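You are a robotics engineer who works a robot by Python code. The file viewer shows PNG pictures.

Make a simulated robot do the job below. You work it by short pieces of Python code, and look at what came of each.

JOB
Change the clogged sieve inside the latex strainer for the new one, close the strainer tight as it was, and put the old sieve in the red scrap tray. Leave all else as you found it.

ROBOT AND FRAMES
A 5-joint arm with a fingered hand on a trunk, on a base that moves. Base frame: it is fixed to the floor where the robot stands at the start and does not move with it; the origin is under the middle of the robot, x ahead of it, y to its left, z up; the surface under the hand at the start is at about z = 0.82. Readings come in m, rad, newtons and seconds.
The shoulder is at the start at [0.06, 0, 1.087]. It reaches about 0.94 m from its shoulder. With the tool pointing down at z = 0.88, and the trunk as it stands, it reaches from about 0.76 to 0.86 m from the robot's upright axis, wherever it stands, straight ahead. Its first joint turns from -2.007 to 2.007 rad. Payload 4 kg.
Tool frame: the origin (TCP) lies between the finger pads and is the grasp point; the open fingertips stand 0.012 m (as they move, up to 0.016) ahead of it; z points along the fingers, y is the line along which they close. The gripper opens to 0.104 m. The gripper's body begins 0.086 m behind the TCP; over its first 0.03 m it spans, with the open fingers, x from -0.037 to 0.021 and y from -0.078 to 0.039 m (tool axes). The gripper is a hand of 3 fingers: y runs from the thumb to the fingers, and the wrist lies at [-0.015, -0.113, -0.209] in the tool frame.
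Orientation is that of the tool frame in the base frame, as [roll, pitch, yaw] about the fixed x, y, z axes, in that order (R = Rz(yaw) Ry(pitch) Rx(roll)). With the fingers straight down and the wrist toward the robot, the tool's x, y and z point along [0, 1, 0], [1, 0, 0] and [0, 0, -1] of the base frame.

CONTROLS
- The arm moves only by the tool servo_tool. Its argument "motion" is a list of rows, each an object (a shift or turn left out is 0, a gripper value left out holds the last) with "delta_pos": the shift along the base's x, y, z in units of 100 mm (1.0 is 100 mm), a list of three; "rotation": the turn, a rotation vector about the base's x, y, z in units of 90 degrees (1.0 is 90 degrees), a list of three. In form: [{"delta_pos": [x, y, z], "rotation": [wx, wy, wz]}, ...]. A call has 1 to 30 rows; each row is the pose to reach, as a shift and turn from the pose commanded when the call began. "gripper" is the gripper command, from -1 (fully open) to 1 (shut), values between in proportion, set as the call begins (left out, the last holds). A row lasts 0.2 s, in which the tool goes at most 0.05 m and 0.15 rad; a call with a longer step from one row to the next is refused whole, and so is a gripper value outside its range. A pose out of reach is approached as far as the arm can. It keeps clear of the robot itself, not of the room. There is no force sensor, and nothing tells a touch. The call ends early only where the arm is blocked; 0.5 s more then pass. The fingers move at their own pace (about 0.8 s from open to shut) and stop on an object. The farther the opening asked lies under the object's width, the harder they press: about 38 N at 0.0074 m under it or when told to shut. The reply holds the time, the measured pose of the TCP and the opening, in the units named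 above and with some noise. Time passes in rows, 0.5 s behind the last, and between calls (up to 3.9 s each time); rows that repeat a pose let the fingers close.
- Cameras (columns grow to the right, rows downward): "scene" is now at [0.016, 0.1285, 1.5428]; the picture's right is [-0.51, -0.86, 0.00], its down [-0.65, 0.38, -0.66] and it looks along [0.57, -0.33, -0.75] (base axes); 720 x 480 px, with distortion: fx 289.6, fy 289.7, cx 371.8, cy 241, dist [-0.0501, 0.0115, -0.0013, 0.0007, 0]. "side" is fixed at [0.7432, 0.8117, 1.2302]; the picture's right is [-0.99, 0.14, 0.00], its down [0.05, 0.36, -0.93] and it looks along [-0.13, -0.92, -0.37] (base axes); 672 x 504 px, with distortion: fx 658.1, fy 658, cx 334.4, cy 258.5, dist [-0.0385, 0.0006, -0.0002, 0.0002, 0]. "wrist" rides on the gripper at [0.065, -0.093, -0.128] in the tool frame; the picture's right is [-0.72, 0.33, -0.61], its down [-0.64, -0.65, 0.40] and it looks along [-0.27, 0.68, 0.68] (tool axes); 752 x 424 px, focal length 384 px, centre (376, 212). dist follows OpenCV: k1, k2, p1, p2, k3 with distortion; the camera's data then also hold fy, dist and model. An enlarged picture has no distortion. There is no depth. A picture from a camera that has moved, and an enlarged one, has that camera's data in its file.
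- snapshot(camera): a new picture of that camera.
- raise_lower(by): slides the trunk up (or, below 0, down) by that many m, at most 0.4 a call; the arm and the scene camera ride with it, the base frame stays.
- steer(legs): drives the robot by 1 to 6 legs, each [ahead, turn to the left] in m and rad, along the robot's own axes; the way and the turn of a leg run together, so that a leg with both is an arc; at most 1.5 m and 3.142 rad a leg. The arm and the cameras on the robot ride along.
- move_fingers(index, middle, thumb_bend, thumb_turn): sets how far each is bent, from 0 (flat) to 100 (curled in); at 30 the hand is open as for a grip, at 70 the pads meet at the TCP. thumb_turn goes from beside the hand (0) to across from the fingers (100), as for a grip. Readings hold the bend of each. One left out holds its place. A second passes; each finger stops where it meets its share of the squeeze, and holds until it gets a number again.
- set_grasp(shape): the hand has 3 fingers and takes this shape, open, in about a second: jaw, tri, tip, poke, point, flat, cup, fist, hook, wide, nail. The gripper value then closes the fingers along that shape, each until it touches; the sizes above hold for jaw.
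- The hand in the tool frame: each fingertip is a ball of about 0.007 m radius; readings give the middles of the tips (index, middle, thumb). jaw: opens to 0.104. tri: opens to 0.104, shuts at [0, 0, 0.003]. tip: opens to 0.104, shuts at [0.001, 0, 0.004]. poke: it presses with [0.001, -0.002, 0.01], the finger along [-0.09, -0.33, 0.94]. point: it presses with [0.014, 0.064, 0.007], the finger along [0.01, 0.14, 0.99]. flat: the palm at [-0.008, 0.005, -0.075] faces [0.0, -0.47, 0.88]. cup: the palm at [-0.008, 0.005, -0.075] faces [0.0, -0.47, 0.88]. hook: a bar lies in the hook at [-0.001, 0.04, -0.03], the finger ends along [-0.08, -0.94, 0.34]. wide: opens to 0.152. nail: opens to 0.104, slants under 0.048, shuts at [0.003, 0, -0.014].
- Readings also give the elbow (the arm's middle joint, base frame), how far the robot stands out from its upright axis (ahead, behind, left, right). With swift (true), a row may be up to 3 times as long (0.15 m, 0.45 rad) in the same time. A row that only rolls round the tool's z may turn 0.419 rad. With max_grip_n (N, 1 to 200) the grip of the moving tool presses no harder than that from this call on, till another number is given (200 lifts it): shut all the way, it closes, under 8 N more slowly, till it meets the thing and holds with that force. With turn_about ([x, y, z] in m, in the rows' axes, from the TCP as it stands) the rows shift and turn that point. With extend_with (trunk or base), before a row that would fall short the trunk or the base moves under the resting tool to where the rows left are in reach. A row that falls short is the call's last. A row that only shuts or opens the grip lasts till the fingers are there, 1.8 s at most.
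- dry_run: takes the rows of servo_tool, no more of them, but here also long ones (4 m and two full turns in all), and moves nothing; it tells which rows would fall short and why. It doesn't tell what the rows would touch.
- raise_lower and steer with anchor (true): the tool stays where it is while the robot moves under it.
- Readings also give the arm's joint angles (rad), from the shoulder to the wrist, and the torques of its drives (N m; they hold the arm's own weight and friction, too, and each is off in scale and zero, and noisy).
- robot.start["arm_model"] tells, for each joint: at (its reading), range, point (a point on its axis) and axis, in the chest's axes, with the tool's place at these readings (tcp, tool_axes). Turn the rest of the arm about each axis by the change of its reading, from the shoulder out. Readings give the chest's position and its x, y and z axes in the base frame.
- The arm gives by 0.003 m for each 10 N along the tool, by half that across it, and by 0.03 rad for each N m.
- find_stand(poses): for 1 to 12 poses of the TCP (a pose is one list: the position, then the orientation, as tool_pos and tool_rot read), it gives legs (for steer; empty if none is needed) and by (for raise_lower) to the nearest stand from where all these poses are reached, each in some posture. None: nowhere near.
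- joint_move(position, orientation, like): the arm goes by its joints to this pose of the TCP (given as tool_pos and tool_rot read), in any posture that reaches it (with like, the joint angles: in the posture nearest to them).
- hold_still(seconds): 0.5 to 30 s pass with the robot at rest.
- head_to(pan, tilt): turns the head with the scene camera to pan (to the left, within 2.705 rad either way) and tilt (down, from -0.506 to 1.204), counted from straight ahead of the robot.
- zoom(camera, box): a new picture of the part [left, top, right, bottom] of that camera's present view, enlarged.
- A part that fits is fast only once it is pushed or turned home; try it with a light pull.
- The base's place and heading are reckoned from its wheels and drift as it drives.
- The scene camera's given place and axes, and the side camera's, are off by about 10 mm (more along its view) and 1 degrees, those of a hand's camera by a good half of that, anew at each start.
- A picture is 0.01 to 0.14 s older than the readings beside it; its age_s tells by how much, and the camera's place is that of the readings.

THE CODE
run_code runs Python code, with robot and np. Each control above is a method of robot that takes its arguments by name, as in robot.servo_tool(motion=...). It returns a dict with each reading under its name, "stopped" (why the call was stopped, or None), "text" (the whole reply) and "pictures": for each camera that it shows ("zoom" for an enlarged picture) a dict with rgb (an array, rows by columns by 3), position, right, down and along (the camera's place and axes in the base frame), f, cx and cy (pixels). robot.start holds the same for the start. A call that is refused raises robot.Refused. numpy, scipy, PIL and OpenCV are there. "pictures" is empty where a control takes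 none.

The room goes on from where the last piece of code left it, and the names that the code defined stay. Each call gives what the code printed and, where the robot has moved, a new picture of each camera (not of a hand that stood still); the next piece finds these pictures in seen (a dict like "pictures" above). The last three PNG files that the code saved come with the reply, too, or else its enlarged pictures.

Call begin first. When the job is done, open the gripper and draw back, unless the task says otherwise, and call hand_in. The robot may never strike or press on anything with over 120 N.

Request:
begin()

```text
The code runs in /workdir/runs/start0.
time: 0.0
tool_pos: [0.5648, 0.0078, 1.0195]
tool_rot: [-3.14, 0.008, 1.565]
opening: 0.1036
shape: jaw
bend: [30.0, 30.0, 30.0, 97.0]
fingertips: [[0.0055, 0.0573, 0.0027], [-0.0106, 0.0597, 0.0042], [-0.0001, -0.0587, 0.0027]]
joint angles: [0.016, 0.15, 0.0, 2.08, 0.0, 0.264, -0.014]
joint torques: [-0.05, -10.81, -0.19, -6.78, 0.06, -0.75, 0.11]
elbow: [0.1492, -0.0006, 1.4171]
trunk travel left (down, up): [-0.6, 0.39]
robot x, y, heading: [-0.0013, 0.0028, -0.005]
stands out: [0.64, 0.286, 0.326, 0.326]
chest position: [-0.0007, 0.0009, 1.0878]
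chest axes: [[1.0, 0.0, 0.0], [0.0, 1.0, -0.0001], [0.0, 0.0001, 1.0]]
head pan, tilt: [-0.529, 0.852]
at 0 s; pictures: scene, wrist, side
```

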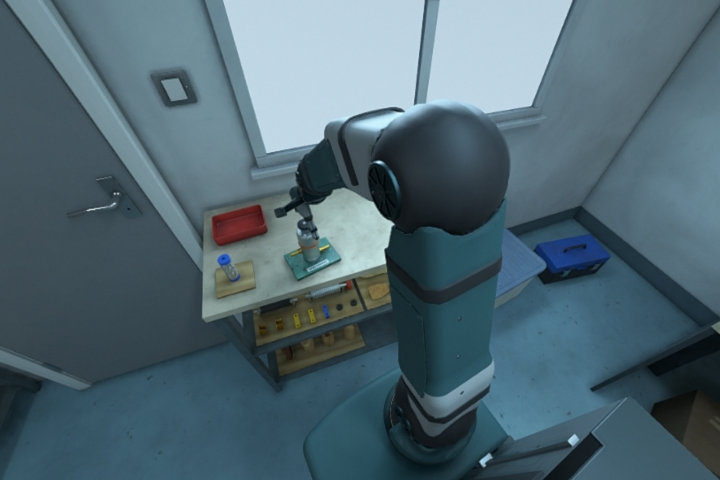

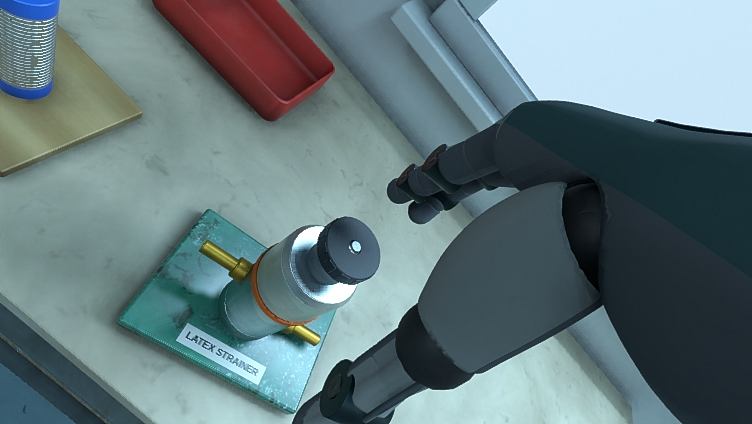

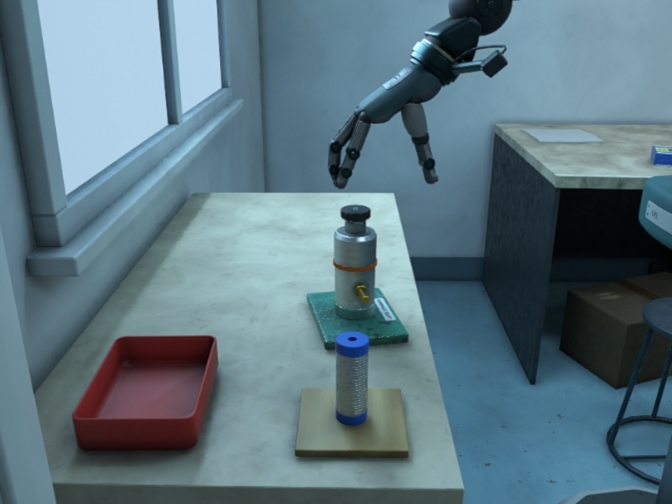

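```python
print(robot.start.keys())
print(robot.start['arm_model'])
for k,v in robot.start['pictures'].items():
    print(k,{a:b for a,b in v.items() if a!='rgb'})
r=robot.zoom(camera='side',box=[290,190,430,360]); z1=r['pictures']['zoom']
print(r['text'])
r=robot.zoom(camera='wrist',box=[170,190,400,400]); z2=r['pictures']['zoom']
r=robot.zoom(camera='side',box=[285,320,425,470]); z3=r['pictures']['zoom']
```

```text
dict_keys(['stopped', 'text', 'time', 'tool_pos', 'tool_rot', 'opening', 'shape', 'bend', 'fingertips', 'joint angles', 'joint torques', 'elbow', 'trunk travel left (down, up)', 'robot x, y, heading', 'stands out', 'chest position', 'chest axes', 'head pan, tilt', 'pictures', 'arm_model'])
{'at': [0.01623, 0.1508, 0.0, 2.08061, 0.0, 0.26442, -0.01326], 'range': [[-1.95477, 1.95477], [-0.31416, 2.70526], [0.0, 0.0], [0.03491, 2.56563], [0.0, 0.0], [-2.00713, 2.00713], [-3.00197, 3.00197]], 'point': [[0.06, -0.0001, -0.0999], [0.06, -0.0001, 0.0001], [0.0753, -0.0003, 0.1007], [0.1479, -0.0015, 0.33], [0.2604, -0.0033, 0.2898], [0.4508, -0.0064, 0.1419], [0.4929, -0.0071, 0.086]], 'axis': [[0.0, 0.0001, -1.0], [0.0162, 0.9999, 0.0001], [0.0, 0.0, 0.0], [0.0162, 0.9999, 0.0001], [0.0, 0.0, 0.0], [0.0162, 0.9999, 0.0001], [0.6017, -0.0097, -0.7987]], 'slides': [False, False, False, False, False, False, False], 'tcp': [0.5643, 0.0064, -0.0675], 'tool_axes': [[0.0056, 1.0, -0.0079], [1.0, -0.0056, -0.0001], [-0.0001, -0.0079, -1.0]]}
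scene {'position': array([0.016 , 0.1285, 1.5428]), 'right': array([-5.052e-01, -8.630e-01,  1.000e-04]), 'down': array([-0.649 ,  0.3799, -0.6591]), 'along': array([ 0.5688, -0.333 , -0.752 ]), 'f': 289.6, 'cx': 371.8, 'cy': 241.0, 'fy': 289.7, 'dist': array([-0.0501,  0.0115, -0.0013,  0.0007,  0.    ]), 'model': 'radial', 'age_s': 0.021}
wrist {'position': array([0.4714, 0.0723, 1.1473]), 'right': array([ 0.3219, -0.716 ,  0.6195]), 'down': array([-0.6559, -0.6405, -0.3995]), 'along': array([ 0.6828, -0.2776, -0.6758]), 'f': 383.7, 'cx': 376.0, 'cy': 212.0, 'age_s': 0.021}
side {'position': array([0.7432, 0.8117, 1.2302]), 'right': array([-0.9901,  0.1401,  0.    ]), 'down': array([ 0.0515,  0.3639, -0.93  ]), 'along': array([-0.1303, -0.9208, -0.3675]), 'f': 658.1, 'cx': 334.4, 'cy': 258.5, 'fy': 658.0, 'dist': array([-0.0385,  0.0006, -0.0002,  0.0002,  0.    ]), 'model': 'radial', 'age_s': 0.074}
2.97 times; it has an f, cx and cy of its own
at 0 s; pictures: 002_zoom.png, 003_zoom.png, 004_zoom.png
```

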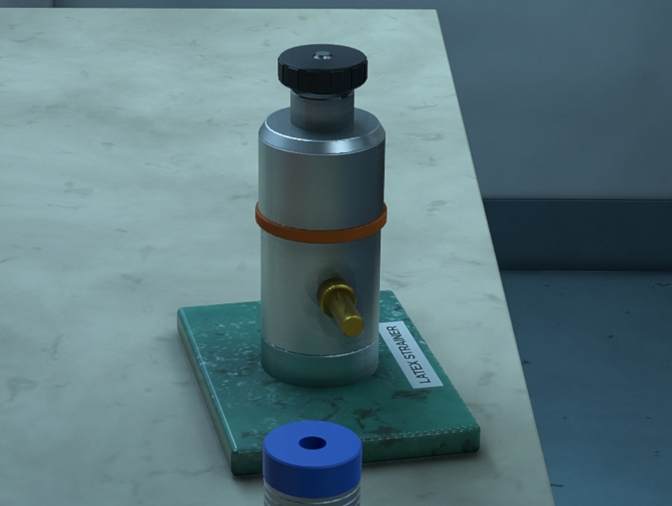

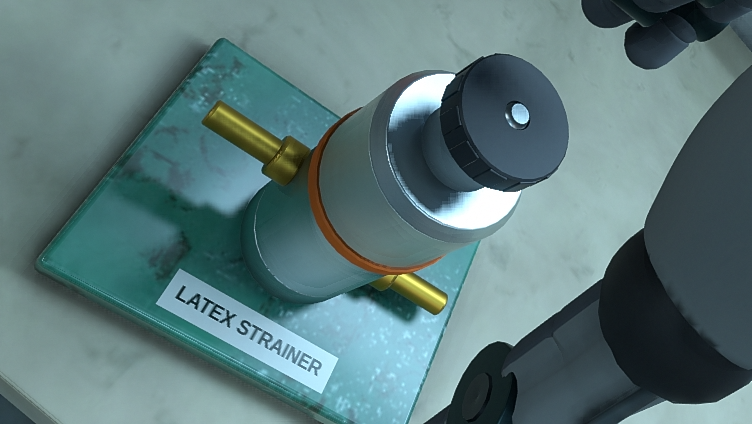

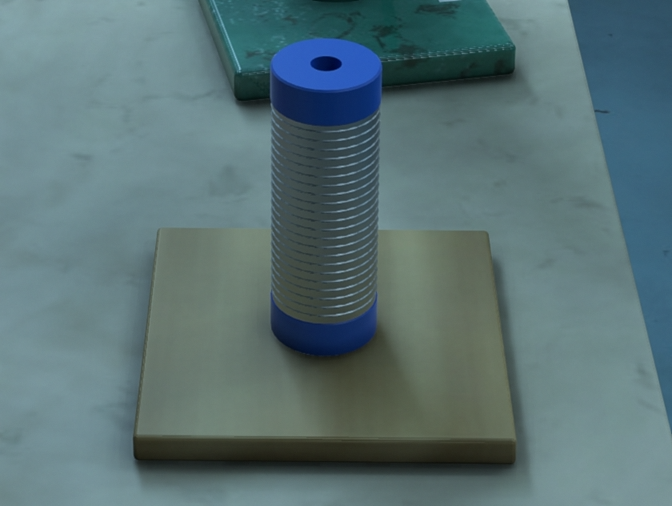

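```python
import cv2, json
from scipy.spatial.transform import Rotation as Rot
from scipy.optimize import least_squares
from PIL import Image
np.set_printoptions(precision=4,suppress=True,linewidth=160)
def ray(c,u,v):
    f=c['f']; fy=c.get('fy',f)
    if 'dist' in c and c['dist'] is not None:
        K=np.array([[f,0,c['cx']],[0,fy,c['cy']],[0,0,1.]])
        x,y=cv2.undistortPoints(np.array([[[u,v]]],float),K,np.array(c['dist'],float))[0,0]
    else: x,y=(u-c['cx'])/f,(v-c['cy'])/fy
    d=x*np.array(c['right'])+y*np.array(c['down'])+np.array(c['along'])
    return np.array(c['position'],float),d/np.linalg.norm(d)
def proj(c,P):
    P=np.atleast_2d(P)-np.array(c['position'])
    X=P@np.array([c['right'],c['down'],c['along']]).T
    x=X[:,0]/X[:,2];y=X[:,1]/X[:,2]
    if 'dist' in c and c['dist'] is not None:
        k1,k2,p1,p2,k3=c['dist'];r2=x*x+y*y;s=1+k1*r2+k2*r2**2+k3*r2**3
        x,y=x*s+2*p1*x*y+p2*(r2+2*x*x),y*s+p1*(r2+2*y*y)+2*p2*x*y
    return np.c_[x*c['f']+c['cx'],y*c.get('fy',c['f'])+c['cy']]
def tri(*rs):
    A=np.zeros((3,3));b=np.zeros(3)
    for o,d in rs:
        M=np.eye(3)-np.outer(d,d);A+=M;b+=M@o
    p=np.linalg.solve(A,b)
    return p,[np.linalg.norm(np.cross(p-o,d)) for o,d in rs]
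def onz(c,u,v,z):
    o,d=ray(c,u,v);return o+d*(z-o[2])/d[2]
S0=robot.start['pictures']
print('stud top',tri(ray(z1,323,54),ray(z2,519,113)))
print('plate corner near-left',tri(ray(z1,480,428),ray(z2,37,263)))
print('plate corner far-left',tri(ray(z1,232,452),ray(z2,221,38)))
print('spout',tri(ray(z1,352,325),ray(z2,211,112)))
print('board corner',tri(ray(z3,159,228),ray(S0['wrist'],142,112)))
for n,(u,v) in dict(sieve_bot=(324,330),b1=(135,436),b2=(516,440),b3=(489,232),b4=(159,228)).items(): print(n,onz(z3,u,v,0.83))
for n,(u,v) in dict(t1=(75,417),t2=(197,418),t3=(217,337),t4=(118,338)).items(): print(n,onz(S0['side'],u,v,0.85))
for n,(u,v) in dict(t1=(50,485),t2=(463,488),t3=(395,193),t4=(192,193)).items(): print('table',n,onz(S0['side'],u,v,0.82))
r=robot.zoom(camera='side',box=[325,195,385,245]); z4=r['pictures']['zoom']
r=robot.zoom(camera='side',box=[300,20,520,200]); z5=r['pictures']['zoom']
r=robot.zoom(camera='scene',box=[195,180,375,320]); z6=r['pictures']['zoom']
```

```text
stud top (array([0.6039, 0.0076, 0.9804]), [np.float64(0.0032370303491574626), np.float64(0.003237030349157567)])
plate corner near-left (array([0.5443, 0.0793, 0.8283]), [np.float64(0.0013579076803901823), np.float64(0.00135790768039009)])
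plate corner far-left (array([0.654 , 0.0866, 0.8295]), [np.float64(0.0017594387591540698), np.float64(0.001759438759154086)])
spout (array([0.6004, 0.07  , 0.8775]), [np.float64(0.002012853778744271), np.float64(0.0020128537787442195)])
board corner (array([0.6917, 0.1827, 0.8265]), [np.float64(0.0015550202999971582), np.float64(0.0015550202999970804)])
sieve_bot [0.6464 0.2533 0.83  ]
b1 [0.708  0.2959 0.83  ]
b2 [0.6011 0.3128 0.83  ]
b3 [0.5838 0.2074 0.83  ]
b4 [0.691  0.1898 0.83  ]
t1 [0.9199 0.2428 0.85  ]
t2 [0.8007 0.2601 0.85  ]
t3 [0.7852 0.095  0.85  ]
t4 [0.904  0.0814 0.85  ]
table t1 [0.9335 0.3045 0.82  ]
table t2 [0.5618 0.3592 0.82  ]
table t3 [ 0.405  -0.5973  0.82  ]
table t4 [ 0.8616 -0.6627  0.82  ]
at 0 s; pictures: 005_zoom.png, 006_zoom.png, 007_zoom.png
```

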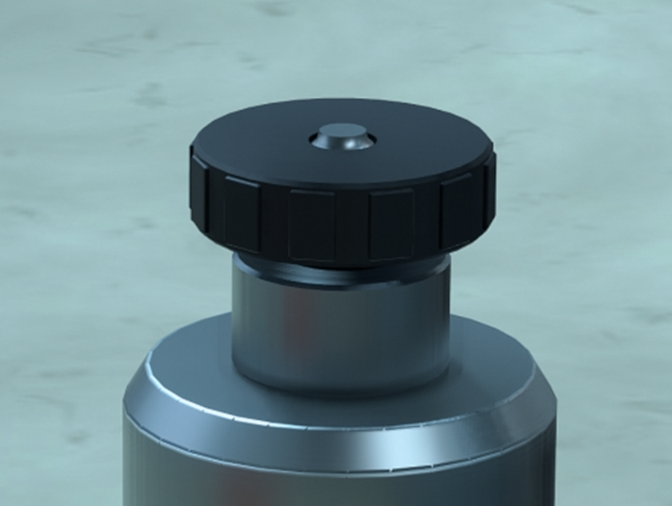

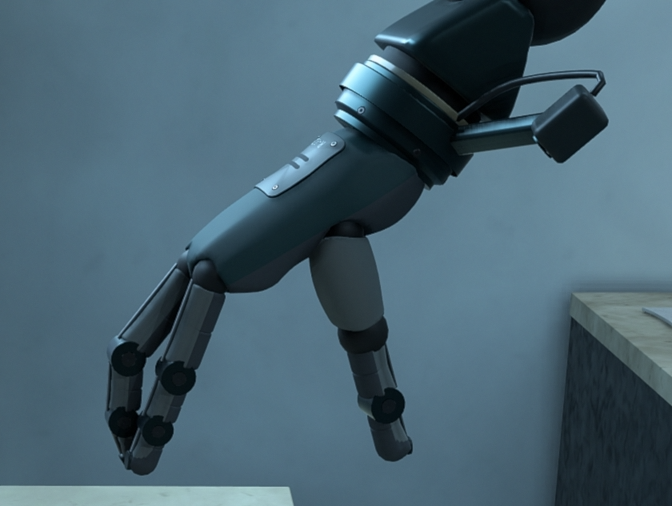

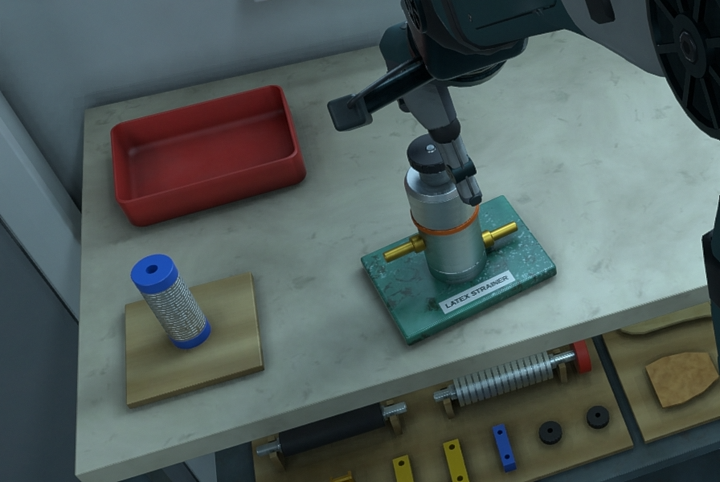

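```python
import time
AM=robot.start['arm_model']
JI=[0,1,3,5,6]
Q0=np.array(AM['at'])[JI];PT=np.array(AM['point'])[JI];AX=np.array(AM['axis'])[JI];AX/=np.linalg.norm(AX,axis=1)[:,None]
RG=np.array(AM['range'])[JI]
TCP0=np.array(AM['tcp']);R0=np.array(AM['tool_axes']).T
U,_,Vt=np.linalg.svd(R0);R0=U@Vt
print(R0, Rot.from_euler('xyz',robot.start['tool_rot']).as_matrix())
CH=np.array([0,0,1.087])
def fk(q):
    p=TCP0.copy();R=R0.copy()
    for i in range(4,-1,-1):
        Ri=Rot.from_rotvec(AX[i]*(q[i]-Q0[i])).as_matrix()
        p=PT[i]+Ri@(p-PT[i]);R=Ri@R
    return p+CH,R
A_T=R0.T@AX[4]; PA_T=R0.T@(PT[4]-TCP0)
print('roll axis in tool',A_T,PA_T)
def pose(r): return np.array(r['tool_pos']),Rot.from_euler('xyz',r['tool_rot']).as_matrix()
r=robot.servo_tool(motion=[{'delta_pos':[0,0,0.3]},{'delta_pos':[0,0,0.6]}])
print(r['text'])
print(fk(np.array(r['joint angles'])[JI]))
FT={}
for b in [0,15,30,40,50,60]:
    r=robot.move_fingers(index=b,middle=b,thumb_bend=b)
    FT[b]=np.array(r['fingertips']);print(b,r['bend'],r['fingertips'],r['opening'])
for b in [70,80,90,100]:
    r=robot.move_fingers(index=b,middle=b,thumb_bend=20)
    print('f',b,r['bend'],r['fingertips'])
for b in [70,80,90,100]:
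    r=robot.move_fingers(index=30,middle=30,thumb_bend=b)
    print('t',b,r['bend'],r['fingertips'])
r=robot.set_grasp(shape='jaw');print(r['text'])
```

```text
[[ 0.0056  1.     -0.0001]
 [ 1.     -0.0056 -0.0079]
 [-0.0079 -0.0001 -1.    ]] [[ 0.0058  1.     -0.0016]
 [ 1.     -0.0058 -0.008 ]
 [-0.008  -0.0016 -1.    ]]
roll axis in tool [-0.      0.6018  0.7987] [-0.0151 -0.0713 -0.1534]
time: 0.9
tool_pos: [0.5639, 0.0063, 1.0806]
tool_rot: [-3.14, 0.008, 1.565]
opening: 0.1036
shape: jaw
bend: [30.0, 30.0, 30.0, 97.0]
fingertips: [[0.0055, 0.0573, 0.0027], [-0.0106, 0.0597, 0.0042], [-0.0001, -0.0587, 0.0027]]
joint angles: [0.017, 0.066, 0.0, 1.993, 0.0, 0.436, -0.014]
joint torques: [-0.04, -9.76, -0.61, -7.6, 0.08, -0.7, 0.05]
elbow: [0.1205, 0.0001, 1.4246]
joints allow a turn about the tool's z of: [0.0, 0.0]
trunk travel left (down, up): [-0.6, 0.39]
robot x, y, heading: [-0.0013, 0.0028, -0.005]
stands out: [0.64, 0.286, 0.326, 0.326]
chest position: [-0.0006, 0.0009, 1.0878]
chest axes: [[1.0, 0.0, -0.0001], [0.0, 1.0, 0.0], [0.0001, 0.0, 1.0]]
head pan, tilt: [-0.529, 0.852]
(array([0.564 , 0.006 , 1.0806]), array([[ 0.0058,  1.    ,  0.0007],
       [ 0.9999, -0.0058, -0.0084],
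       [-0.0084,  0.0007, -1.    ]]))
0 [9.0, 0.0, 8.0, 100.0] [[0.0109, 0.085, -0.0133], [-0.0106, 0.1054, -0.0186], [-0.0019, -0.0781, -0.0077]] 0.1483
15 [15.0, 15.0, 15.0, 100.0] [[0.0095, 0.0787, -0.0083], [-0.0111, 0.0839, -0.0031], [-0.0012, -0.0716, -0.0041]] 0.1361
30 [31.0, 30.0, 36.0, 97.0] [[0.0056, 0.0574, 0.0029], [-0.0105, 0.0593, 0.0047], [0.0005, -0.0591, 0.0009]] 0.1028
40 [40.0, 40.0, 40.0, 98.0] [[0.0057, 0.0462, 0.0045], [-0.011, 0.0456, 0.0041], [0.0022, -0.0486, 0.0031]] 0.0792
50 [50.0, 50.0, 49.0, 98.0] [[0.0058, 0.0337, 0.0044], [-0.0105, 0.0321, 0.0044], [0.0038, -0.0349, 0.0028]] 0.0531
60 [60.0, 60.0, 59.0, 98.0] [[0.0053, 0.0208, 0.0038], [-0.0106, 0.0203, 0.0044], [0.005, -0.0223, 0.0028]] 0.0268
f 70 [70.0, 70.0, 19.0, 98.0] [[0.006, 0.0065, 0.0041], [-0.0109, 0.0063, 0.0036], [-0.0006, -0.0662, -0.0009]]
f 80 [79.0, 80.0, 25.0, 98.0] [[0.0055, -0.012, -0.0123], [-0.0102, -0.009, -0.0158], [-0.0005, -0.0684, -0.0027]]
f 90 [89.0, 90.0, 27.0, 99.0] [[0.0042, -0.0159, -0.0365], [-0.0099, -0.0135, -0.0389], [-0.0005, -0.0684, -0.0027]]
f 100 [100.0, 100.0, 27.0, 99.0] [[0.0045, -0.0064, -0.0571], [-0.01, -0.0075, -0.0568], [-0.0005, -0.0684, -0.0027]]
t 70 [77.0, 70.0, 74.0, 100.0] [[0.0059, 0.0087, -0.0204], [-0.0098, 0.0198, -0.012], [0.006, -0.0091, 0.0028]]
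t 80 [56.0, 30.0, 82.0, 99.0] [[0.0063, 0.0285, 0.0011], [-0.0107, 0.0596, 0.005], [0.0096, 0.0101, -0.005]]
t 90 [32.0, 30.0, 100.0, 76.0] [[0.0058, 0.0567, 0.0044], [-0.0107, 0.0596, 0.005], [0.0099, 0.0266, -0.018]]
t 100 [30.0, 30.0, 100.0, 75.0] [[0.0054, 0.0584, 0.0031], [-0.0107, 0.0596, 0.005], [0.008, 0.0282, -0.0169]]
time: 16.8
tool_pos: [0.5638, 0.0063, 1.0803]
tool_rot: [-3.14, 0.008, 1.565]
opening: 0.0971
shape: jaw
bend: [31.0, 30.0, 34.0, 97.0]
fingertips: [[0.0056, 0.0572, 0.0029], [-0.0107, 0.0596, 0.005], [0.0007, -0.0576, 0.0017]]
joint angles: [0.017, 0.066, 0.0, 1.993, 0.0, 0.436, -0.014]
joint torques: [0.23, -10.25, -0.61, -6.81, 0.14, -0.81, 0.14]
elbow: [0.1205, 0.0001, 1.4246]
trunk travel left (down, up): [-0.6, 0.39]
robot x, y, heading: [-0.0013, 0.0028, -0.005]
stands out: [0.64, 0.286, 0.326, 0.326]
chest position: [-0.0007, 0.0009, 1.0878]
chest axes: [[1.0, 0.0, 0.0], [0.0, 1.0, -0.0001], [0.0, 0.0001, 1.0]]
head pan, tilt: [-0.529, 0.852]
at 17 s; pictures: scene, wrist, side
```

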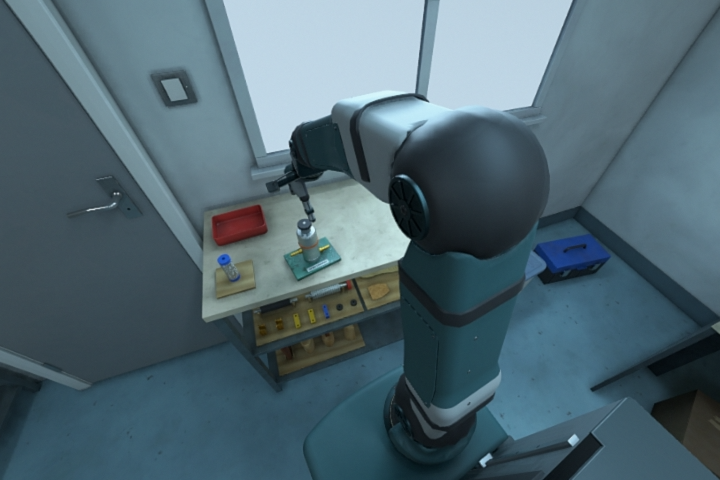

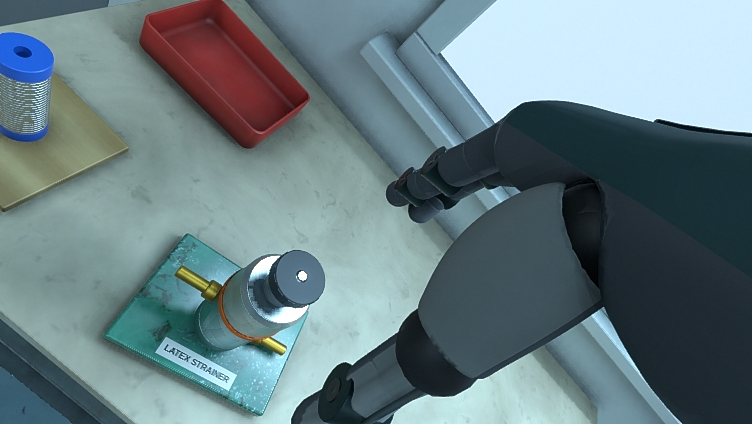

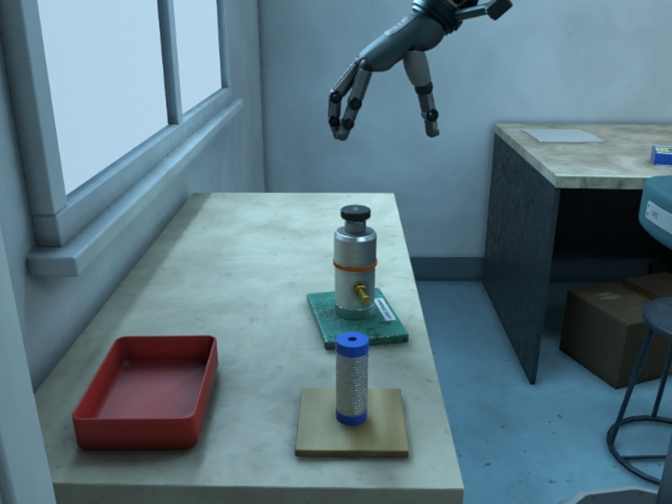

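```python
CH=np.array([-0.0003,0.0004,1.0873])
def ik(p,psi=0.,pitch=0.,pt=np.zeros(3),q=None):
    """point pt (tool frame) at p; closing line y yawed psi from the arm's plane, raised by pitch"""
    p=np.array(p,float)
    def res(q):
        P,R=fk(q);y=R[:,1]
        yaw=np.arctan2(y[1],y[0])+q[0]
        return np.r_[(P+R@pt-p)*5,yaw-psi,np.arcsin(y[2])-pitch]
    s=least_squares(res,Q0 if q is None else q,xtol=1e-12,ftol=1e-12)
    assert s.cost<1e-9,s.cost
    return s.x
def ikpose(*a,**k): return fk(ik(*a,**k))
for psi in [-30,-20,-10,0,10,20,30]:
    q=ik([0.604,0.008,0.975],np.radians(psi));P,R=fk(q);print(psi,q,R[:,2],np.degrees(np.arctan2(R[1,1],R[0,1])))
def meas(n=4):
    rs=[robot.hold_still(seconds=0.5) for _ in range(n)]
    P=np.mean([r['tool_pos'] for r in rs],0);R=Rot.from_euler('xyz',[r['tool_rot'] for r in rs]).mean().as_matrix()
    F=np.mean([r['fingertips'] for r in rs],0)
    return P,R,F,rs
P,R,F,rs=meas(6)
for r in rs: print(r['tool_pos'],r['tool_rot'],r['fingertips'],r['opening'])
Pc,Rc=P.copy(),R.copy()
def row(P,R): return {'delta_pos':[float(x) for x in (P-Pc)/0.1],'rotation':[float(x) for x in Rot.from_matrix(R@Rc.T).as_rotvec()/(np.pi/2)]}
for p in [(0.604,0.008,0.975),(0.604,0.008,0.90),(0.62,-0.15,0.83),(0.68,-0.15,0.83),(0.75,-0.15,0.83),(0.646,0.25,0.90),(0.84,0.17,0.9),(0.84,0.17,0.85),(0.604,0.008,1.12)]:
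    q=ik(p);d=robot.dry_run(motion=[row(*fk(q))]);print(p,q,d['text'])
for psi in [-25,25]:
    d=robot.dry_run(motion=[row(*ikpose([0.604,0.008,0.975],np.radians(psi)))]);print(psi,d['text'])
```

```text
-30 [ 0.0483  0.2919  2.1405 -0.0592  0.6765] [ 0.2355  0.3659 -0.9004] -32.765235194253684
-20 [0.0388 0.3061 2.0619 0.0784 0.4426] [ 0.1038  0.254  -0.9616] -22.225872422265645
-10 [0.0272 0.3197 2.0118 0.1526 0.2192] [ 0.0266  0.1303 -0.9911] -11.556386972419046
0 [0.0137 0.3269 1.9873 0.1816 0.    ] [ 0.      0.0001 -1.    ] -0.7854626981473491
10 [-0.0011  0.3259  1.9884  0.1699 -0.2191] [ 0.0232 -0.1307 -0.9911] 10.061308075043433
20 [-0.0168  0.3158  2.0177  0.1131 -0.4425] [ 0.0981 -0.256  -0.9617] 20.96050355439762
30 [-0.033   0.2984  2.0812 -0.0063 -0.6764] [ 0.2298 -0.3693 -0.9005] 31.893245835180583
[0.5638, 0.0063, 1.0803] [-3.14, 0.008, 1.565] [[0.0056, 0.0572, 0.0029], [-0.0107, 0.0596, 0.005], [0.0007, -0.0594, 0.0018]] 0.0974
[0.5638, 0.0063, 1.0803] [-3.14, 0.008, 1.565] [[0.0056, 0.0572, 0.0029], [-0.0107, 0.0596, 0.005], [0.0007, -0.0594, 0.0018]] 0.0974
[0.5638, 0.0063, 1.0803] [-3.14, 0.008, 1.565] [[0.0056, 0.0572, 0.0029], [-0.0107, 0.0596, 0.005], [0.0007, -0.0594, 0.0018]] 0.0974
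[0.5638, 0.0063, 1.0803] [-3.14, 0.008, 1.565] [[0.0056, 0.0572, 0.0029], [-0.0107, 0.0596, 0.005], [0.0007, -0.0594, 0.0018]] 0.0974
[0.5638, 0.0063, 1.0803] [-3.14, 0.008, 1.565] [[0.0056, 0.0572, 0.0029], [-0.0107, 0.0596, 0.005], [0.0007, -0.0594, 0.0018]] 0.0974
[0.5638, 0.0063, 1.0803] [-3.14, 0.008, 1.565] [[0.0056, 0.0572, 0.0029], [-0.0107, 0.0596, 0.005], [0.0007, -0.0594, 0.0018]] 0.0974
(0.604, 0.008, 0.975) [0.0137 0.3269 1.9873 0.1816 0.    ] every row is in reach
fingertips at the last pose, as now bent (base frame): [[0.662, 0.013, 0.971], [0.663, -0.004, 0.97], [0.545, 0.009, 0.973]]
(0.604, 0.008, 0.9) [ 0.0137  0.4776  2.0248 -0.0066  0.    ] every row is in reach
fingertips at the last pose, as now bent (base frame): [[0.662, 0.013, 0.896], [0.663, -0.004, 0.895], [0.545, 0.009, 0.898]]
(0.62, -0.15, 0.83) [ 0.2882  0.7056  1.8833 -0.0932  0.    ] every row is in reach
fingertips at the last pose, as now bent (base frame): [[0.677, -0.16, 0.826], [0.674, -0.177, 0.825], [0.563, -0.133, 0.828]]
(0.68, -0.15, 0.83) [0.2615 0.818  1.646  0.0318 0.    ] every row is in reach
fingertips at the last pose, as now bent (base frame): [[0.737, -0.159, 0.826], [0.735, -0.176, 0.825], [0.623, -0.134, 0.828]]
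(0.75, -0.15, 0.83) [0.2359 0.978  1.3162 0.2016 0.    ] every row is in reach
fingertips at the last pose, as now bent (base frame): [[0.807, -0.157, 0.826], [0.805, -0.174, 0.825], [0.692, -0.136, 0.828]]
(0.646, 0.25, 0.9) [-0.3788  0.6787  1.6579  0.1593  0.    ] every row is in reach
fingertips at the last pose, as now bent (base frame): [[0.697, 0.277, 0.896], [0.705, 0.262, 0.895], [0.591, 0.228, 0.898]]
(0.84, 0.17, 0.9) [-0.1951  1.234   0.5967  0.6651  0.    ] every row is in reach
fingertips at the last pose, as now bent (base frame): [[0.895, 0.187, 0.896], [0.901, 0.171, 0.895], [0.782, 0.159, 0.898]]
(0.84, 0.17, 0.85) [-0.1951  1.3087  0.5932  0.5938  0.    ] every row is in reach
fingertips at the last pose, as now bent (base frame): [[0.895, 0.187, 0.846], [0.901, 0.171, 0.845], [0.782, 0.159, 0.848]]
(0.604, 0.008, 1.12) [0.0137 0.143  1.7842 0.5686 0.    ] every row is in reach
fingertips at the last pose, as now bent (base frame): [[0.662, 0.013, 1.116], [0.663, -0.004, 1.115], [0.545, 0.009, 1.118]]
-25 every row is in reach
fingertips at the last pose, as now bent (base frame): [[0.658, -0.012, 0.974], [0.653, -0.027, 0.967], [0.552, 0.036, 0.973]]
25 every row is in reach
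fingertips at the last pose, as now bent (base frame): [[0.654, 0.038, 0.969], [0.663, 0.024, 0.974], [0.551, -0.019, 0.973]]
at 23 s; pictures: scene, wrist, side
```

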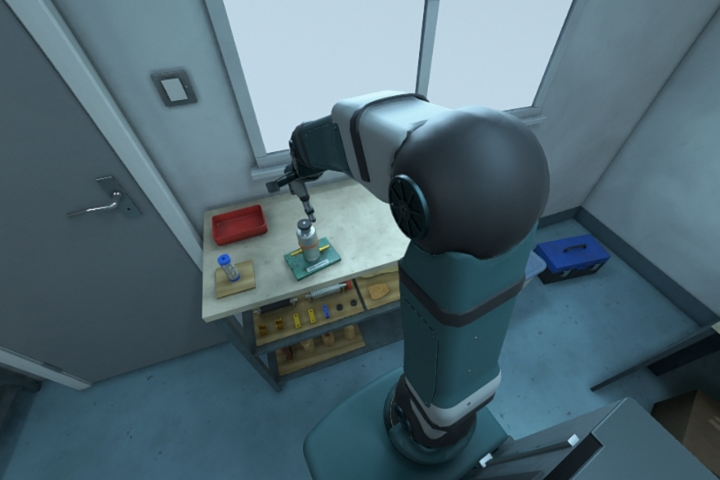

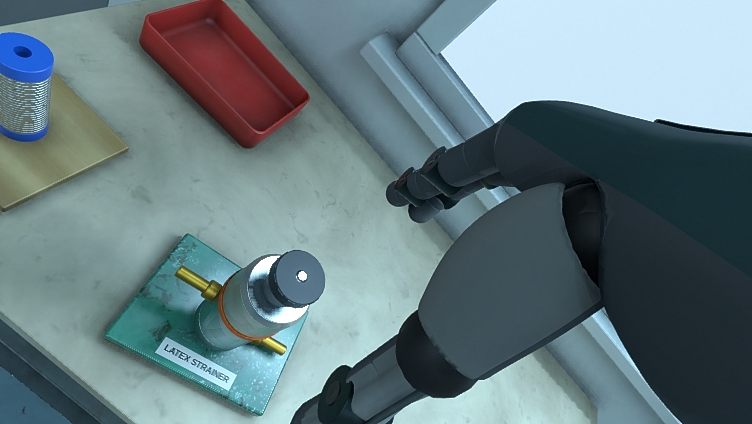

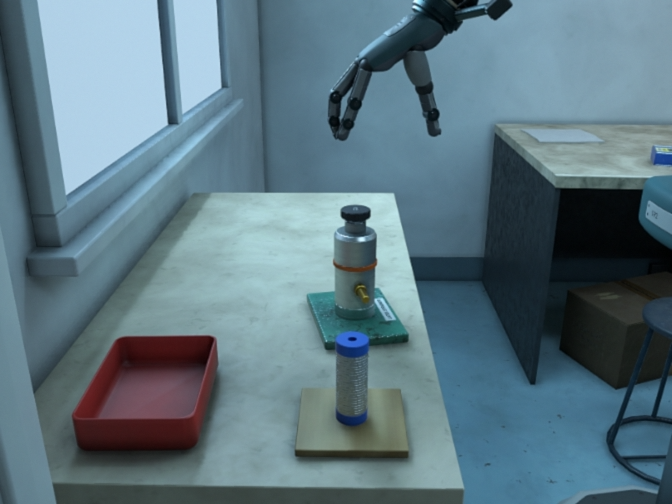

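```python
CH=np.array([0,0,1.0875])
Pc=TCP0+CH+[0,0,0.06];Rc=R0.copy()
CUR=dict(p=Pc.copy(),psi=0.,pitch=0.,pt=np.zeros(3))
LAST=None
def qof(r): return np.array(r['joint angles'])[JI]
def send(poses,**kw):
    global Pc,Rc,LAST
    assert len(poses)<=30
    r=robot.servo_tool(motion=[row(*x) for x in poses],**kw);LAST=r
    if r['stopped']:
        print('STOPPED',r['text']);Pc,Rc=fk(qof(r))
    else: Pc,Rc=poses[-1][0].copy(),poses[-1][1].copy()
    return r
def state(pt=None):
    pt=CUR['pt'] if pt is None else np.array(pt)
    return Pc+Rc@pt
def go(p=None,psi=None,pitch=None,pt=None,step=0.02,astep=0.08,hold=0,**kw):
    pt=CUR['pt'] if pt is None else np.array(pt,float)
    p0=state(pt);p=p0 if p is None else np.array(p,float)
    psi=CUR['psi'] if psi is None else np.radians(psi);pitch=CUR['pitch'] if pitch is None else np.radians(pitch)
    n=int(max(1,np.ceil(np.linalg.norm(p-p0)/step),np.ceil((1.4*abs(psi-CUR['psi'])+abs(pitch-CUR['pitch']))/astep)))
    L=[];q=None
    for i in range(1,n+1):
        s=i/n;q=ik(p0+(p-p0)*s,CUR['psi']+(psi-CUR['psi'])*s,CUR['pitch']+(pitch-CUR['pitch'])*s,pt,q);L.append(fk(q))
    L+= [L[-1]]*hold
    for i in range(0,len(L),30):
        r=send(L[i:i+30],**kw)
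        if r['stopped']: raise RuntimeError('stopped')
    CUR.update(p=p,psi=psi,pitch=pitch,pt=pt)
    return r
def err(r):
    P,R=fk(qof(r));Pm,Rm=pose(r)
    return 'fk-cmd %s %s | meas-cmd %s %s'%(np.round((P-Pc)*1e3,1),np.round(Rot.from_matrix(R@Rc.T).as_rotvec()*1e3,0),np.round((Pm-Pc)*1e3,1),np.round(Rot.from_matrix(Rm@Rc.T).as_rotvec()*1e3,0))
VIEWS=[]
for (p,psi,pit) in [((0.564,0.006,1.08),0,0),((0.60,0.0,1.04),-22,0),((0.60,0.0,1.04),22,0),((0.60,-0.07,1.04),0,0),((0.58,0.05,1.06),0,-18),((0.66,-0.02,1.06),-15,-15),((0.62,0.16,1.04),0,-5),((0.64,0.20,1.0),-15,0),((0.55,-0.03,1.03),-10,8)]:
    r=go(p,psi,pit,hold=3)
    print(err(r))
    s=robot.snapshot(camera='wrist');sd=robot.zoom(camera='side',box=[250,60,474,228])
    VIEWS.append(dict(r=r,w=s['pictures']['wrist'],s=sd['pictures']['zoom']))
print(s['text'])
def sheet(ims,name,cols=3,scale=1):
    h=max(i.shape[0] for i in ims);w=max(i.shape[1] for i in ims);rows=-(-len(ims)//cols)
    S=np.zeros((rows*h,cols*w,3),np.uint8)
    for k,i in enumerate(ims): S[k//cols*h:k//cols*h+i.shape[0],k%cols*w:k%cols*w+i.shape[1]]=i
    if scale!=1:S=cv2.resize(S,None,fx=scale,fy=scale,interpolation=cv2.INTER_AREA)
    Image.fromarray(S).save(name)
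sheet([v['w']['rgb'] for v in VIEWS],'views.png',3,0.66)
```

```text
fk-cmd [0.2 0.4 0.7] [-2. -5.  3.] | meas-cmd [-0.2  0.6  0.2] [-1. -3.  1.]
fk-cmd [-0.2  0.6 -0.7] [-2.  3.  4.] | meas-cmd [ 0.1  1.  -1.8] [-4.  4.  4.]
fk-cmd [-0.9  0.6 -1.2] [ 2.  1. -1.] | meas-cmd [-0.1 -0.2 -1.5] [ 0. -0. -2.]
fk-cmd [-0.6  1.  -0.5] [0. 0. 2.] | meas-cmd [-0.6  1.5 -1.5] [ 1.  0. -1.]
fk-cmd [-0.2 -0.6  1.5] [-0.  2. -1.] | meas-cmd [-0.6  0.   0.5] [1. 2. 0.]
fk-cmd [0.  0.4 0.4] [ 1.  4. -2.] | meas-cmd [-0.9 -0.7 -0.7] [-0.  5.  0.]
fk-cmd [0.7 0.5 0.8] [-0. -0.  1.] | meas-cmd [ 1.2  0.6 -0.4] [ 1.  1. -0.]
fk-cmd [-0.1  0.5 -0.5] [ 1. -2.  1.] | meas-cmd [ 0.6  1.5 -0.9] [ 1. -4.  1.]
fk-cmd [-1.2  0.9  1.5] [-0.  5.  2.] | meas-cmd [0.  0.9 0.9] [-1.  5.  1.]
taken
at 48 s; pictures: scene, wrist, side, views.png
```

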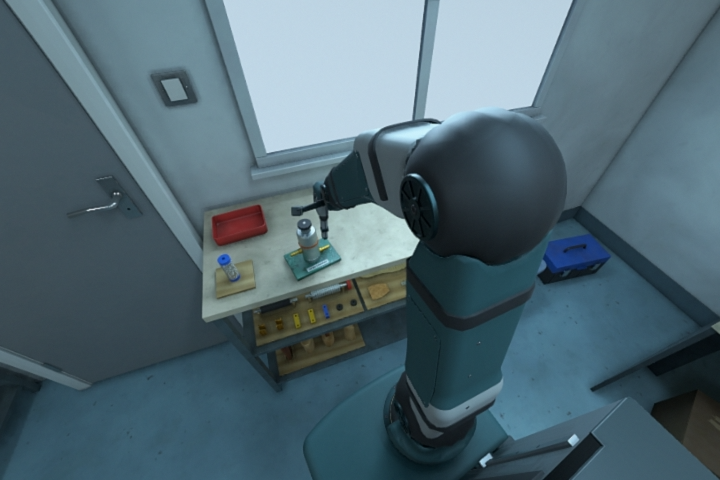

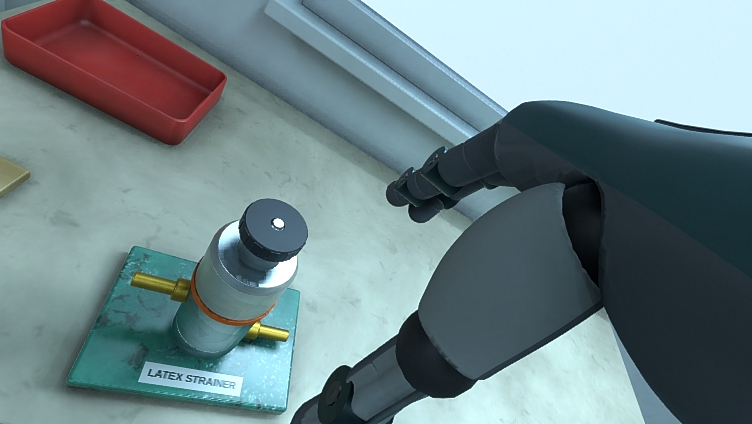

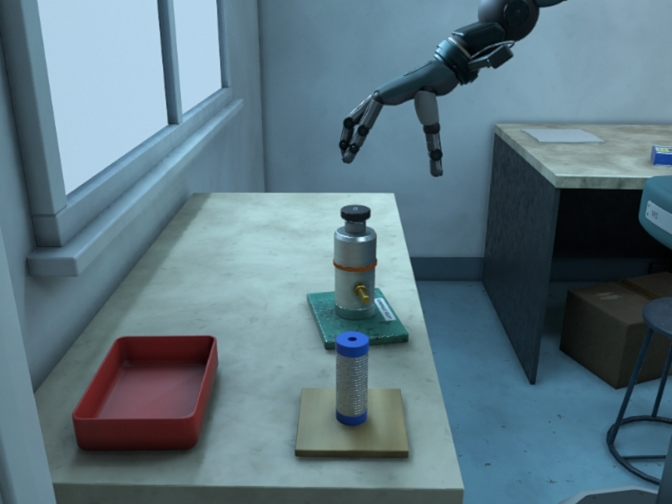

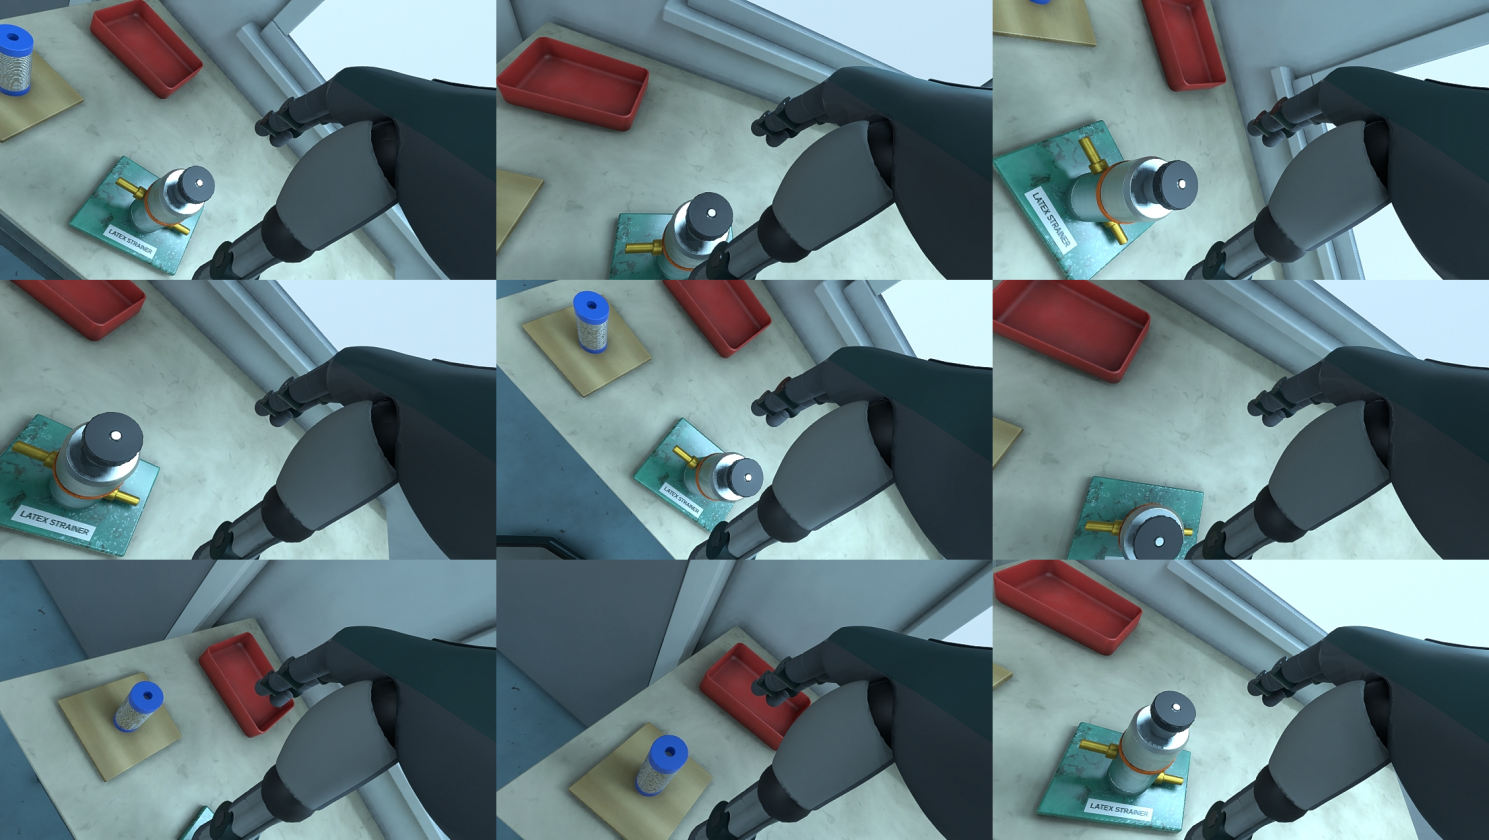

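```python
def camR(c): 
    M=np.array([c['right'],c['down'],c['along']]).T;U,_,Vt=np.linalg.svd(M);return U@Vt
for v in VIEWS:
    c=v['w'];Pm,Rm=pose(v['r']);Pf,Rf=fk(qof(v['r']))
    print(Rm.T@(c['position']-Pm),Rot.from_matrix(Rm.T@camR(c)).as_rotvec(),'|',Rf.T@(c['position']-Pf),Rot.from_matrix(Rf.T@camR(c)).as_rotvec())
mask=np.full((424,752),255,np.uint8)
cv2.fillPoly(mask,[np.array([(375,170),(500,90),(752,90),(752,424),(280,424),(320,350),(390,300),(410,240),(375,215)])],0)
sift=cv2.SIFT_create(contrastThreshold=0.008)
clahe=cv2.createCLAHE(3.0,(6,4))
KD=[sift.detectAndCompute(clahe.apply(cv2.cvtColor(v['w']['rgb'],cv2.COLOR_RGB2GRAY)),mask) for v in VIEWS]
bf=cv2.BFMatcher();MT=[]
for i in range(len(VIEWS)):
    for j in range(i+1,len(VIEWS)):
        n=0
        for m,m2 in bf.knnMatch(KD[i][1],KD[j][1],k=2):
            if m.distance<0.75*m2.distance:
                a=KD[i][0][m.queryIdx].pt;b=KD[j][0][m.trainIdx].pt
                p,e=tri(ray(VIEWS[i]['w'],*a),ray(VIEWS[j]['w'],*b))
                if e[0]<0.004 and 0.80<p[2]<0.85 and 0.4<p[0]<1: MT.append((i,j,a,b,p));n+=1
        print(n,end=' ')
print(len(MT))
def blob(im,u,v,rad,fn):
    x0,y0=int(u-rad),int(v-rad);s=im[y0:y0+2*rad+1,x0:x0+2*rad+1].astype(float);m=fn(s)
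    yy,xx=np.nonzero(m);return xx.mean()+x0,yy.mean()+y0,len(xx)
STUD={}
for i,(u,v) in {0:(199,183),1:(711-496,212),2:(1181-993,183),3:(116,435-280),4:(748-496,477-280),5:(1159-993,541-280),8:(1176-993,706-560)}.items():
    u/=.66;v/=.66;STUD[i]=blob(VIEWS[i]['w']['rgb'],u,v,12,lambda s:s.mean(2)>185);print(i,STUD[i])
print(tri(*[ray(VIEWS[i]['w'],*STUD[i][:2]) for i in STUD]))
ims=[]
for i in STUD:
    u,v=STUD[i][:2];x0,y0=int(u)-20,int(v)-20;im=cv2.resize(VIEWS[i]['w']['rgb'][y0:y0+40,x0:x0+40],None,fx=8,fy=8,interpolation=cv2.INTER_CUBIC)
    cv2.drawMarker(im,(int((u-x0+.5)*8),int((v-y0+.5)*8)),(255,0,0));ims.append(im)
sheet(ims,'a.png',4)
```

```text
[ 0.064  -0.0921 -0.1284] [-0.6779  0.8372  2.3429] | [ 0.0644 -0.0921 -0.1281] [-0.6774  0.8344  2.3459]
[ 0.0647 -0.0922 -0.1291] [-0.6771  0.8364  2.3447] | [ 0.0651 -0.0921 -0.1278] [-0.6798  0.8357  2.3431]
[ 0.0652 -0.0934 -0.1292] [-0.6767  0.8368  2.343 ] | [ 0.0646 -0.093  -0.1284] [-0.6793  0.8364  2.3422]
[ 0.0642 -0.0925 -0.1297] [-0.6772  0.8371  2.3444] | [ 0.0649 -0.0923 -0.1288] [-0.6777  0.8366  2.3475]
[ 0.0654 -0.0933 -0.1294] [-0.6789  0.8373  2.3452] | [ 0.0658 -0.0933 -0.1284] [-0.6774  0.8372  2.3443]
[ 0.0665 -0.0917 -0.1291] [-0.6786  0.8373  2.3471] | [ 0.0652 -0.0918 -0.128 ] [-0.6804  0.8348  2.3451]
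[ 0.0649 -0.0931 -0.1291] [-0.6777  0.8348  2.3431] | [ 0.0648 -0.0924 -0.1281] [-0.6768  0.8346  2.3444]
[ 0.0644 -0.0941 -0.1293] [-0.6778  0.8345  2.3468] | [ 0.0652 -0.0938 -0.1285] [-0.6784  0.8378  2.3457]
[ 0.0633 -0.0936 -0.1287] [-0.6775  0.8379  2.3464] | [ 0.0637 -0.0926 -0.1278] [-0.6791  0.8384  2.3468]
76 79 53 102 60 31 6 112 69 56 13 87 12 2 76 85 59 53 10 1 93 18 58 1 1 89 39 55 16 33 16 4 54 28 7 3 1557
0 (np.float64(302.0), np.float64(276.7352941176471), 68)
1 (np.float64(325.99), np.float64(322.0), 100)
2 (np.float64(286.47), np.float64(278.58), 100)
3 (np.float64(175.42465753424656), np.float64(235.37671232876713), 146)
4 (np.float64(381.45205479452056), np.float64(298.94520547945206), 73)
5 (np.float64(252.4), np.float64(396.32173913043476), 115)
8 (np.float64(278.1794871794872), np.float64(222.94871794871796), 78)
(array([0.6053, 0.007 , 0.9826]), [np.float64(0.0009221831533360072), np.float64(0.0016162671372874683), np.float64(0.0010970892402509898), np.float64(0.0014575894757576945), np.float64(0.0007361383084777221), np.float64(0.0011050278343401755), np.float64(0.0009021021536281209)])
at 48 s; pictures: a.png
```

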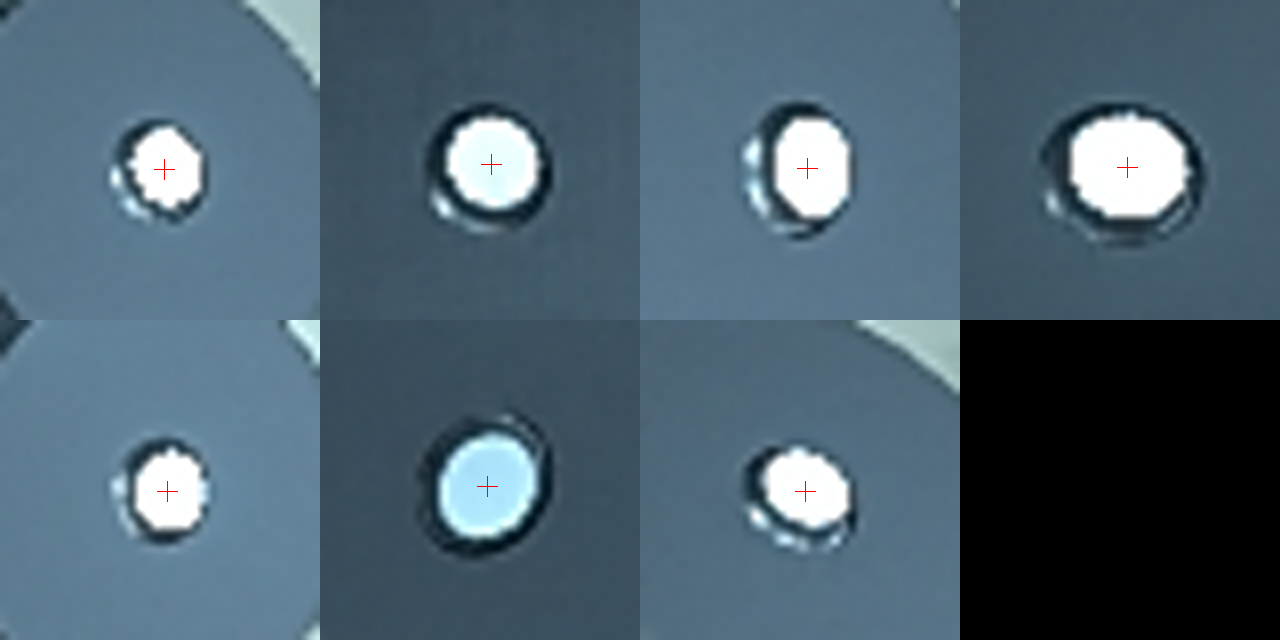

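```python
MP=np.array([0.0649,-0.0927,-0.1283]);MR=Rot.from_rotvec([-0.6782,0.8365,2.3449]).as_matrix()
def toolest(r,c=None):
    Pm,Rm=pose(r);Pf,Rf=fk(qof(r));Ps=[Pm+[0,0,0.0005],Pf];Rs=[Rm,Rf]
    if c is not None:
        R=camR(c)@MR.T;Rs.append(R)
    R=Rot.from_matrix(Rs).mean().as_matrix()
    if c is not None: Ps.append(np.array(c['position'])-R@MP)
    return np.mean(Ps,0),R
TE=[toolest(v['r'],v['w']) for v in VIEWS]
I=np.array([m[0] for m in MT]);J=np.array([m[1] for m in MT]);A=np.array([m[2] for m in MT])+.5;B=np.array([m[3] for m in MT])+.5
def dirs(uv,f=383.7): 
    d=np.c_[(uv[:,0]-376)/f,(uv[:,1]-212)/f,np.ones(len(uv))];return d/np.linalg.norm(d,axis=1)[:,None]
def cams(x):
    mp=MP+x[:3];mr=MR@Rot.from_rotvec(x[3:6]).as_matrix();Cs=[];Rs=[]
    for k,(P,R) in enumerate(TE):
        d=x[10+6*k:16+6*k];R2=Rot.from_rotvec(d[3:]).as_matrix()@R;Cs.append(P+d[:3]+R2@mp);Rs.append(R2@mr)
    return np.array(Cs),np.array(Rs)
def resid(x):
    C,R=cams(x);f=383.7+x[9]
    a=np.einsum('nij,nj->ni',R[I],dirs(A,f));b=np.einsum('nij,nj->ni',R[J],dirs(B,f));t=C[J]-C[I]
    na=np.cross(t,a);nb=np.cross(t,b);e=np.einsum('ni,ni->n',na,b)/np.sqrt((na**2).sum(1)+(nb**2).sum(1))*f/0.35
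    e=np.sign(e)*np.sqrt(np.log1p(e*e))
    s=[]
    for i in STUD:
        X=R[i].T@(x[6:9]-C[i]);s+=[(X[0]/X[2]*f+376-STUD[i][0]-.5)/0.2,(X[1]/X[2]*f+212-STUD[i][1]-.5)/0.2]
    pr=x[10:].reshape(-1,6)/np.array([.0004]*3+[.0012]*3)
    return np.r_[e,s,pr.ravel(),x[:3]/0.004,x[3:6]/0.008,x[9]/0.3]
x0=np.zeros(10+6*len(VIEWS));x0[6:9]=[0.605,0.007,0.982]
s=least_squares(resid,x0,x_scale=np.r_[[1e-3]*9,1,[1e-3]*54]);XB=s.x
cov=np.linalg.inv(s.jac.T@s.jac)
print(XB[:10],np.sqrt(np.diag(cov))[:10]);print(XB[10:].reshape(-1,6)*1e3);print(np.median(abs(s.fun[:len(MT)])),s.fun[len(MT):len(MT)+14])
MP2=MP+XB[:3];MR2=MR@Rot.from_rotvec(XB[3:6]).as_matrix()
CB,RB=cams(XB)
def mk(c,C,R): 
    d=dict(c);d.update(position=C,right=R[:,0],down=R[:,1],along=R[:,2]);return d
WV=[mk(v['w'],CB[k],RB[k]) for k,v in enumerate(VIEWS)]
PTS=np.array([tri(ray(WV[i],a[0]+.5,a[1]+.5),ray(WV[j],b[0]+.5,b[1]+.5))[0] for i,j,a,b,p in MT])
print(np.histogram(PTS[:,2],bins=np.arange(0.812,0.84,0.001)))
print({k:v for k,v in z2.items() if k!='rgb'})
sheet([cv2.resize(WV[6]['rgb'][130:260,150:280],None,fx=5,fy=5),cv2.resize(WV[7]['rgb'][250:380,180:310],None,fx=5,fy=5),cv2.resize(WV[4]['rgb'][0:130,80:210],None,fx=5,fy=5)],'a.png')
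```

```text
[ 0.0003  0.0005  0.0035 -0.0087  0.0076  0.0077  0.6033  0.0061  0.9827 -0.0752] [0.0006 0.0007 0.0009 0.0015 0.0013 0.0014 0.0006 0.0005 0.0008 0.2762]
[[-0.1552 -0.2383 -0.0162 -0.6457 -0.2974  0.068 ]
 [-0.0511  0.0829  0.1391  0.8288 -0.5871 -0.6516]
 [ 0.113   0.112   0.0557  0.1969  0.2027  0.3518]
 [-0.0931 -0.6897 -0.0017 -0.6452 -0.3736 -0.0467]
 [ 0.3117  0.0971 -0.1956 -0.4901  0.3365  1.1435]
 [ 0.063   0.3698 -0.1961  0.2811  0.0768 -0.0365]
 [-0.355  -0.0766 -0.0007 -0.2904  0.4414 -0.5   ]
 [ 0.1203 -0.0064  0.1063  0.4256 -0.098  -0.6985]
 [ 0.0464  0.3497  0.1093  0.203   0.2561  0.1558]]
0.3717887678189528 [ 0.2264  0.1671  0.1633  0.0835  0.0775  0.0969  0.0149  0.2583  0.1584 -0.4309 -0.0413  0.0588 -0.4875 -0.2052]
(array([  7,   8,  12,  14,  26,  27,  61,  98, 288, 316, 141,  74,  49,  25,  23,  14,  17,  15,  15,  16,  13,  23,  64,  99,  31,   8,   8]), array([0.812, 0.813, 0.814, 0.815, 0.816, 0.817, 0.818, 0.819, 0.82 , 0.821, 0.822, 0.823, 0.824, 0.825, 0.826, 0.827, 0.828, 0.829, 0.83 , 0.831, 0.832,
       0.833, 0.834, 0.835, 0.836, 0.837, 0.838, 0.839]))
{'position': array([0.4714, 0.0723, 1.1473]), 'right': array([ 0.3219, -0.716 ,  0.6195]), 'down': array([-0.6559, -0.6405, -0.3995]), 'along': array([ 0.6828, -0.2776, -0.6758]), 'f': 774.8, 'cx': 559.7, 'cy': 44.4, 'age_s': 0.021}
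at 48 s; pictures: a.png
```

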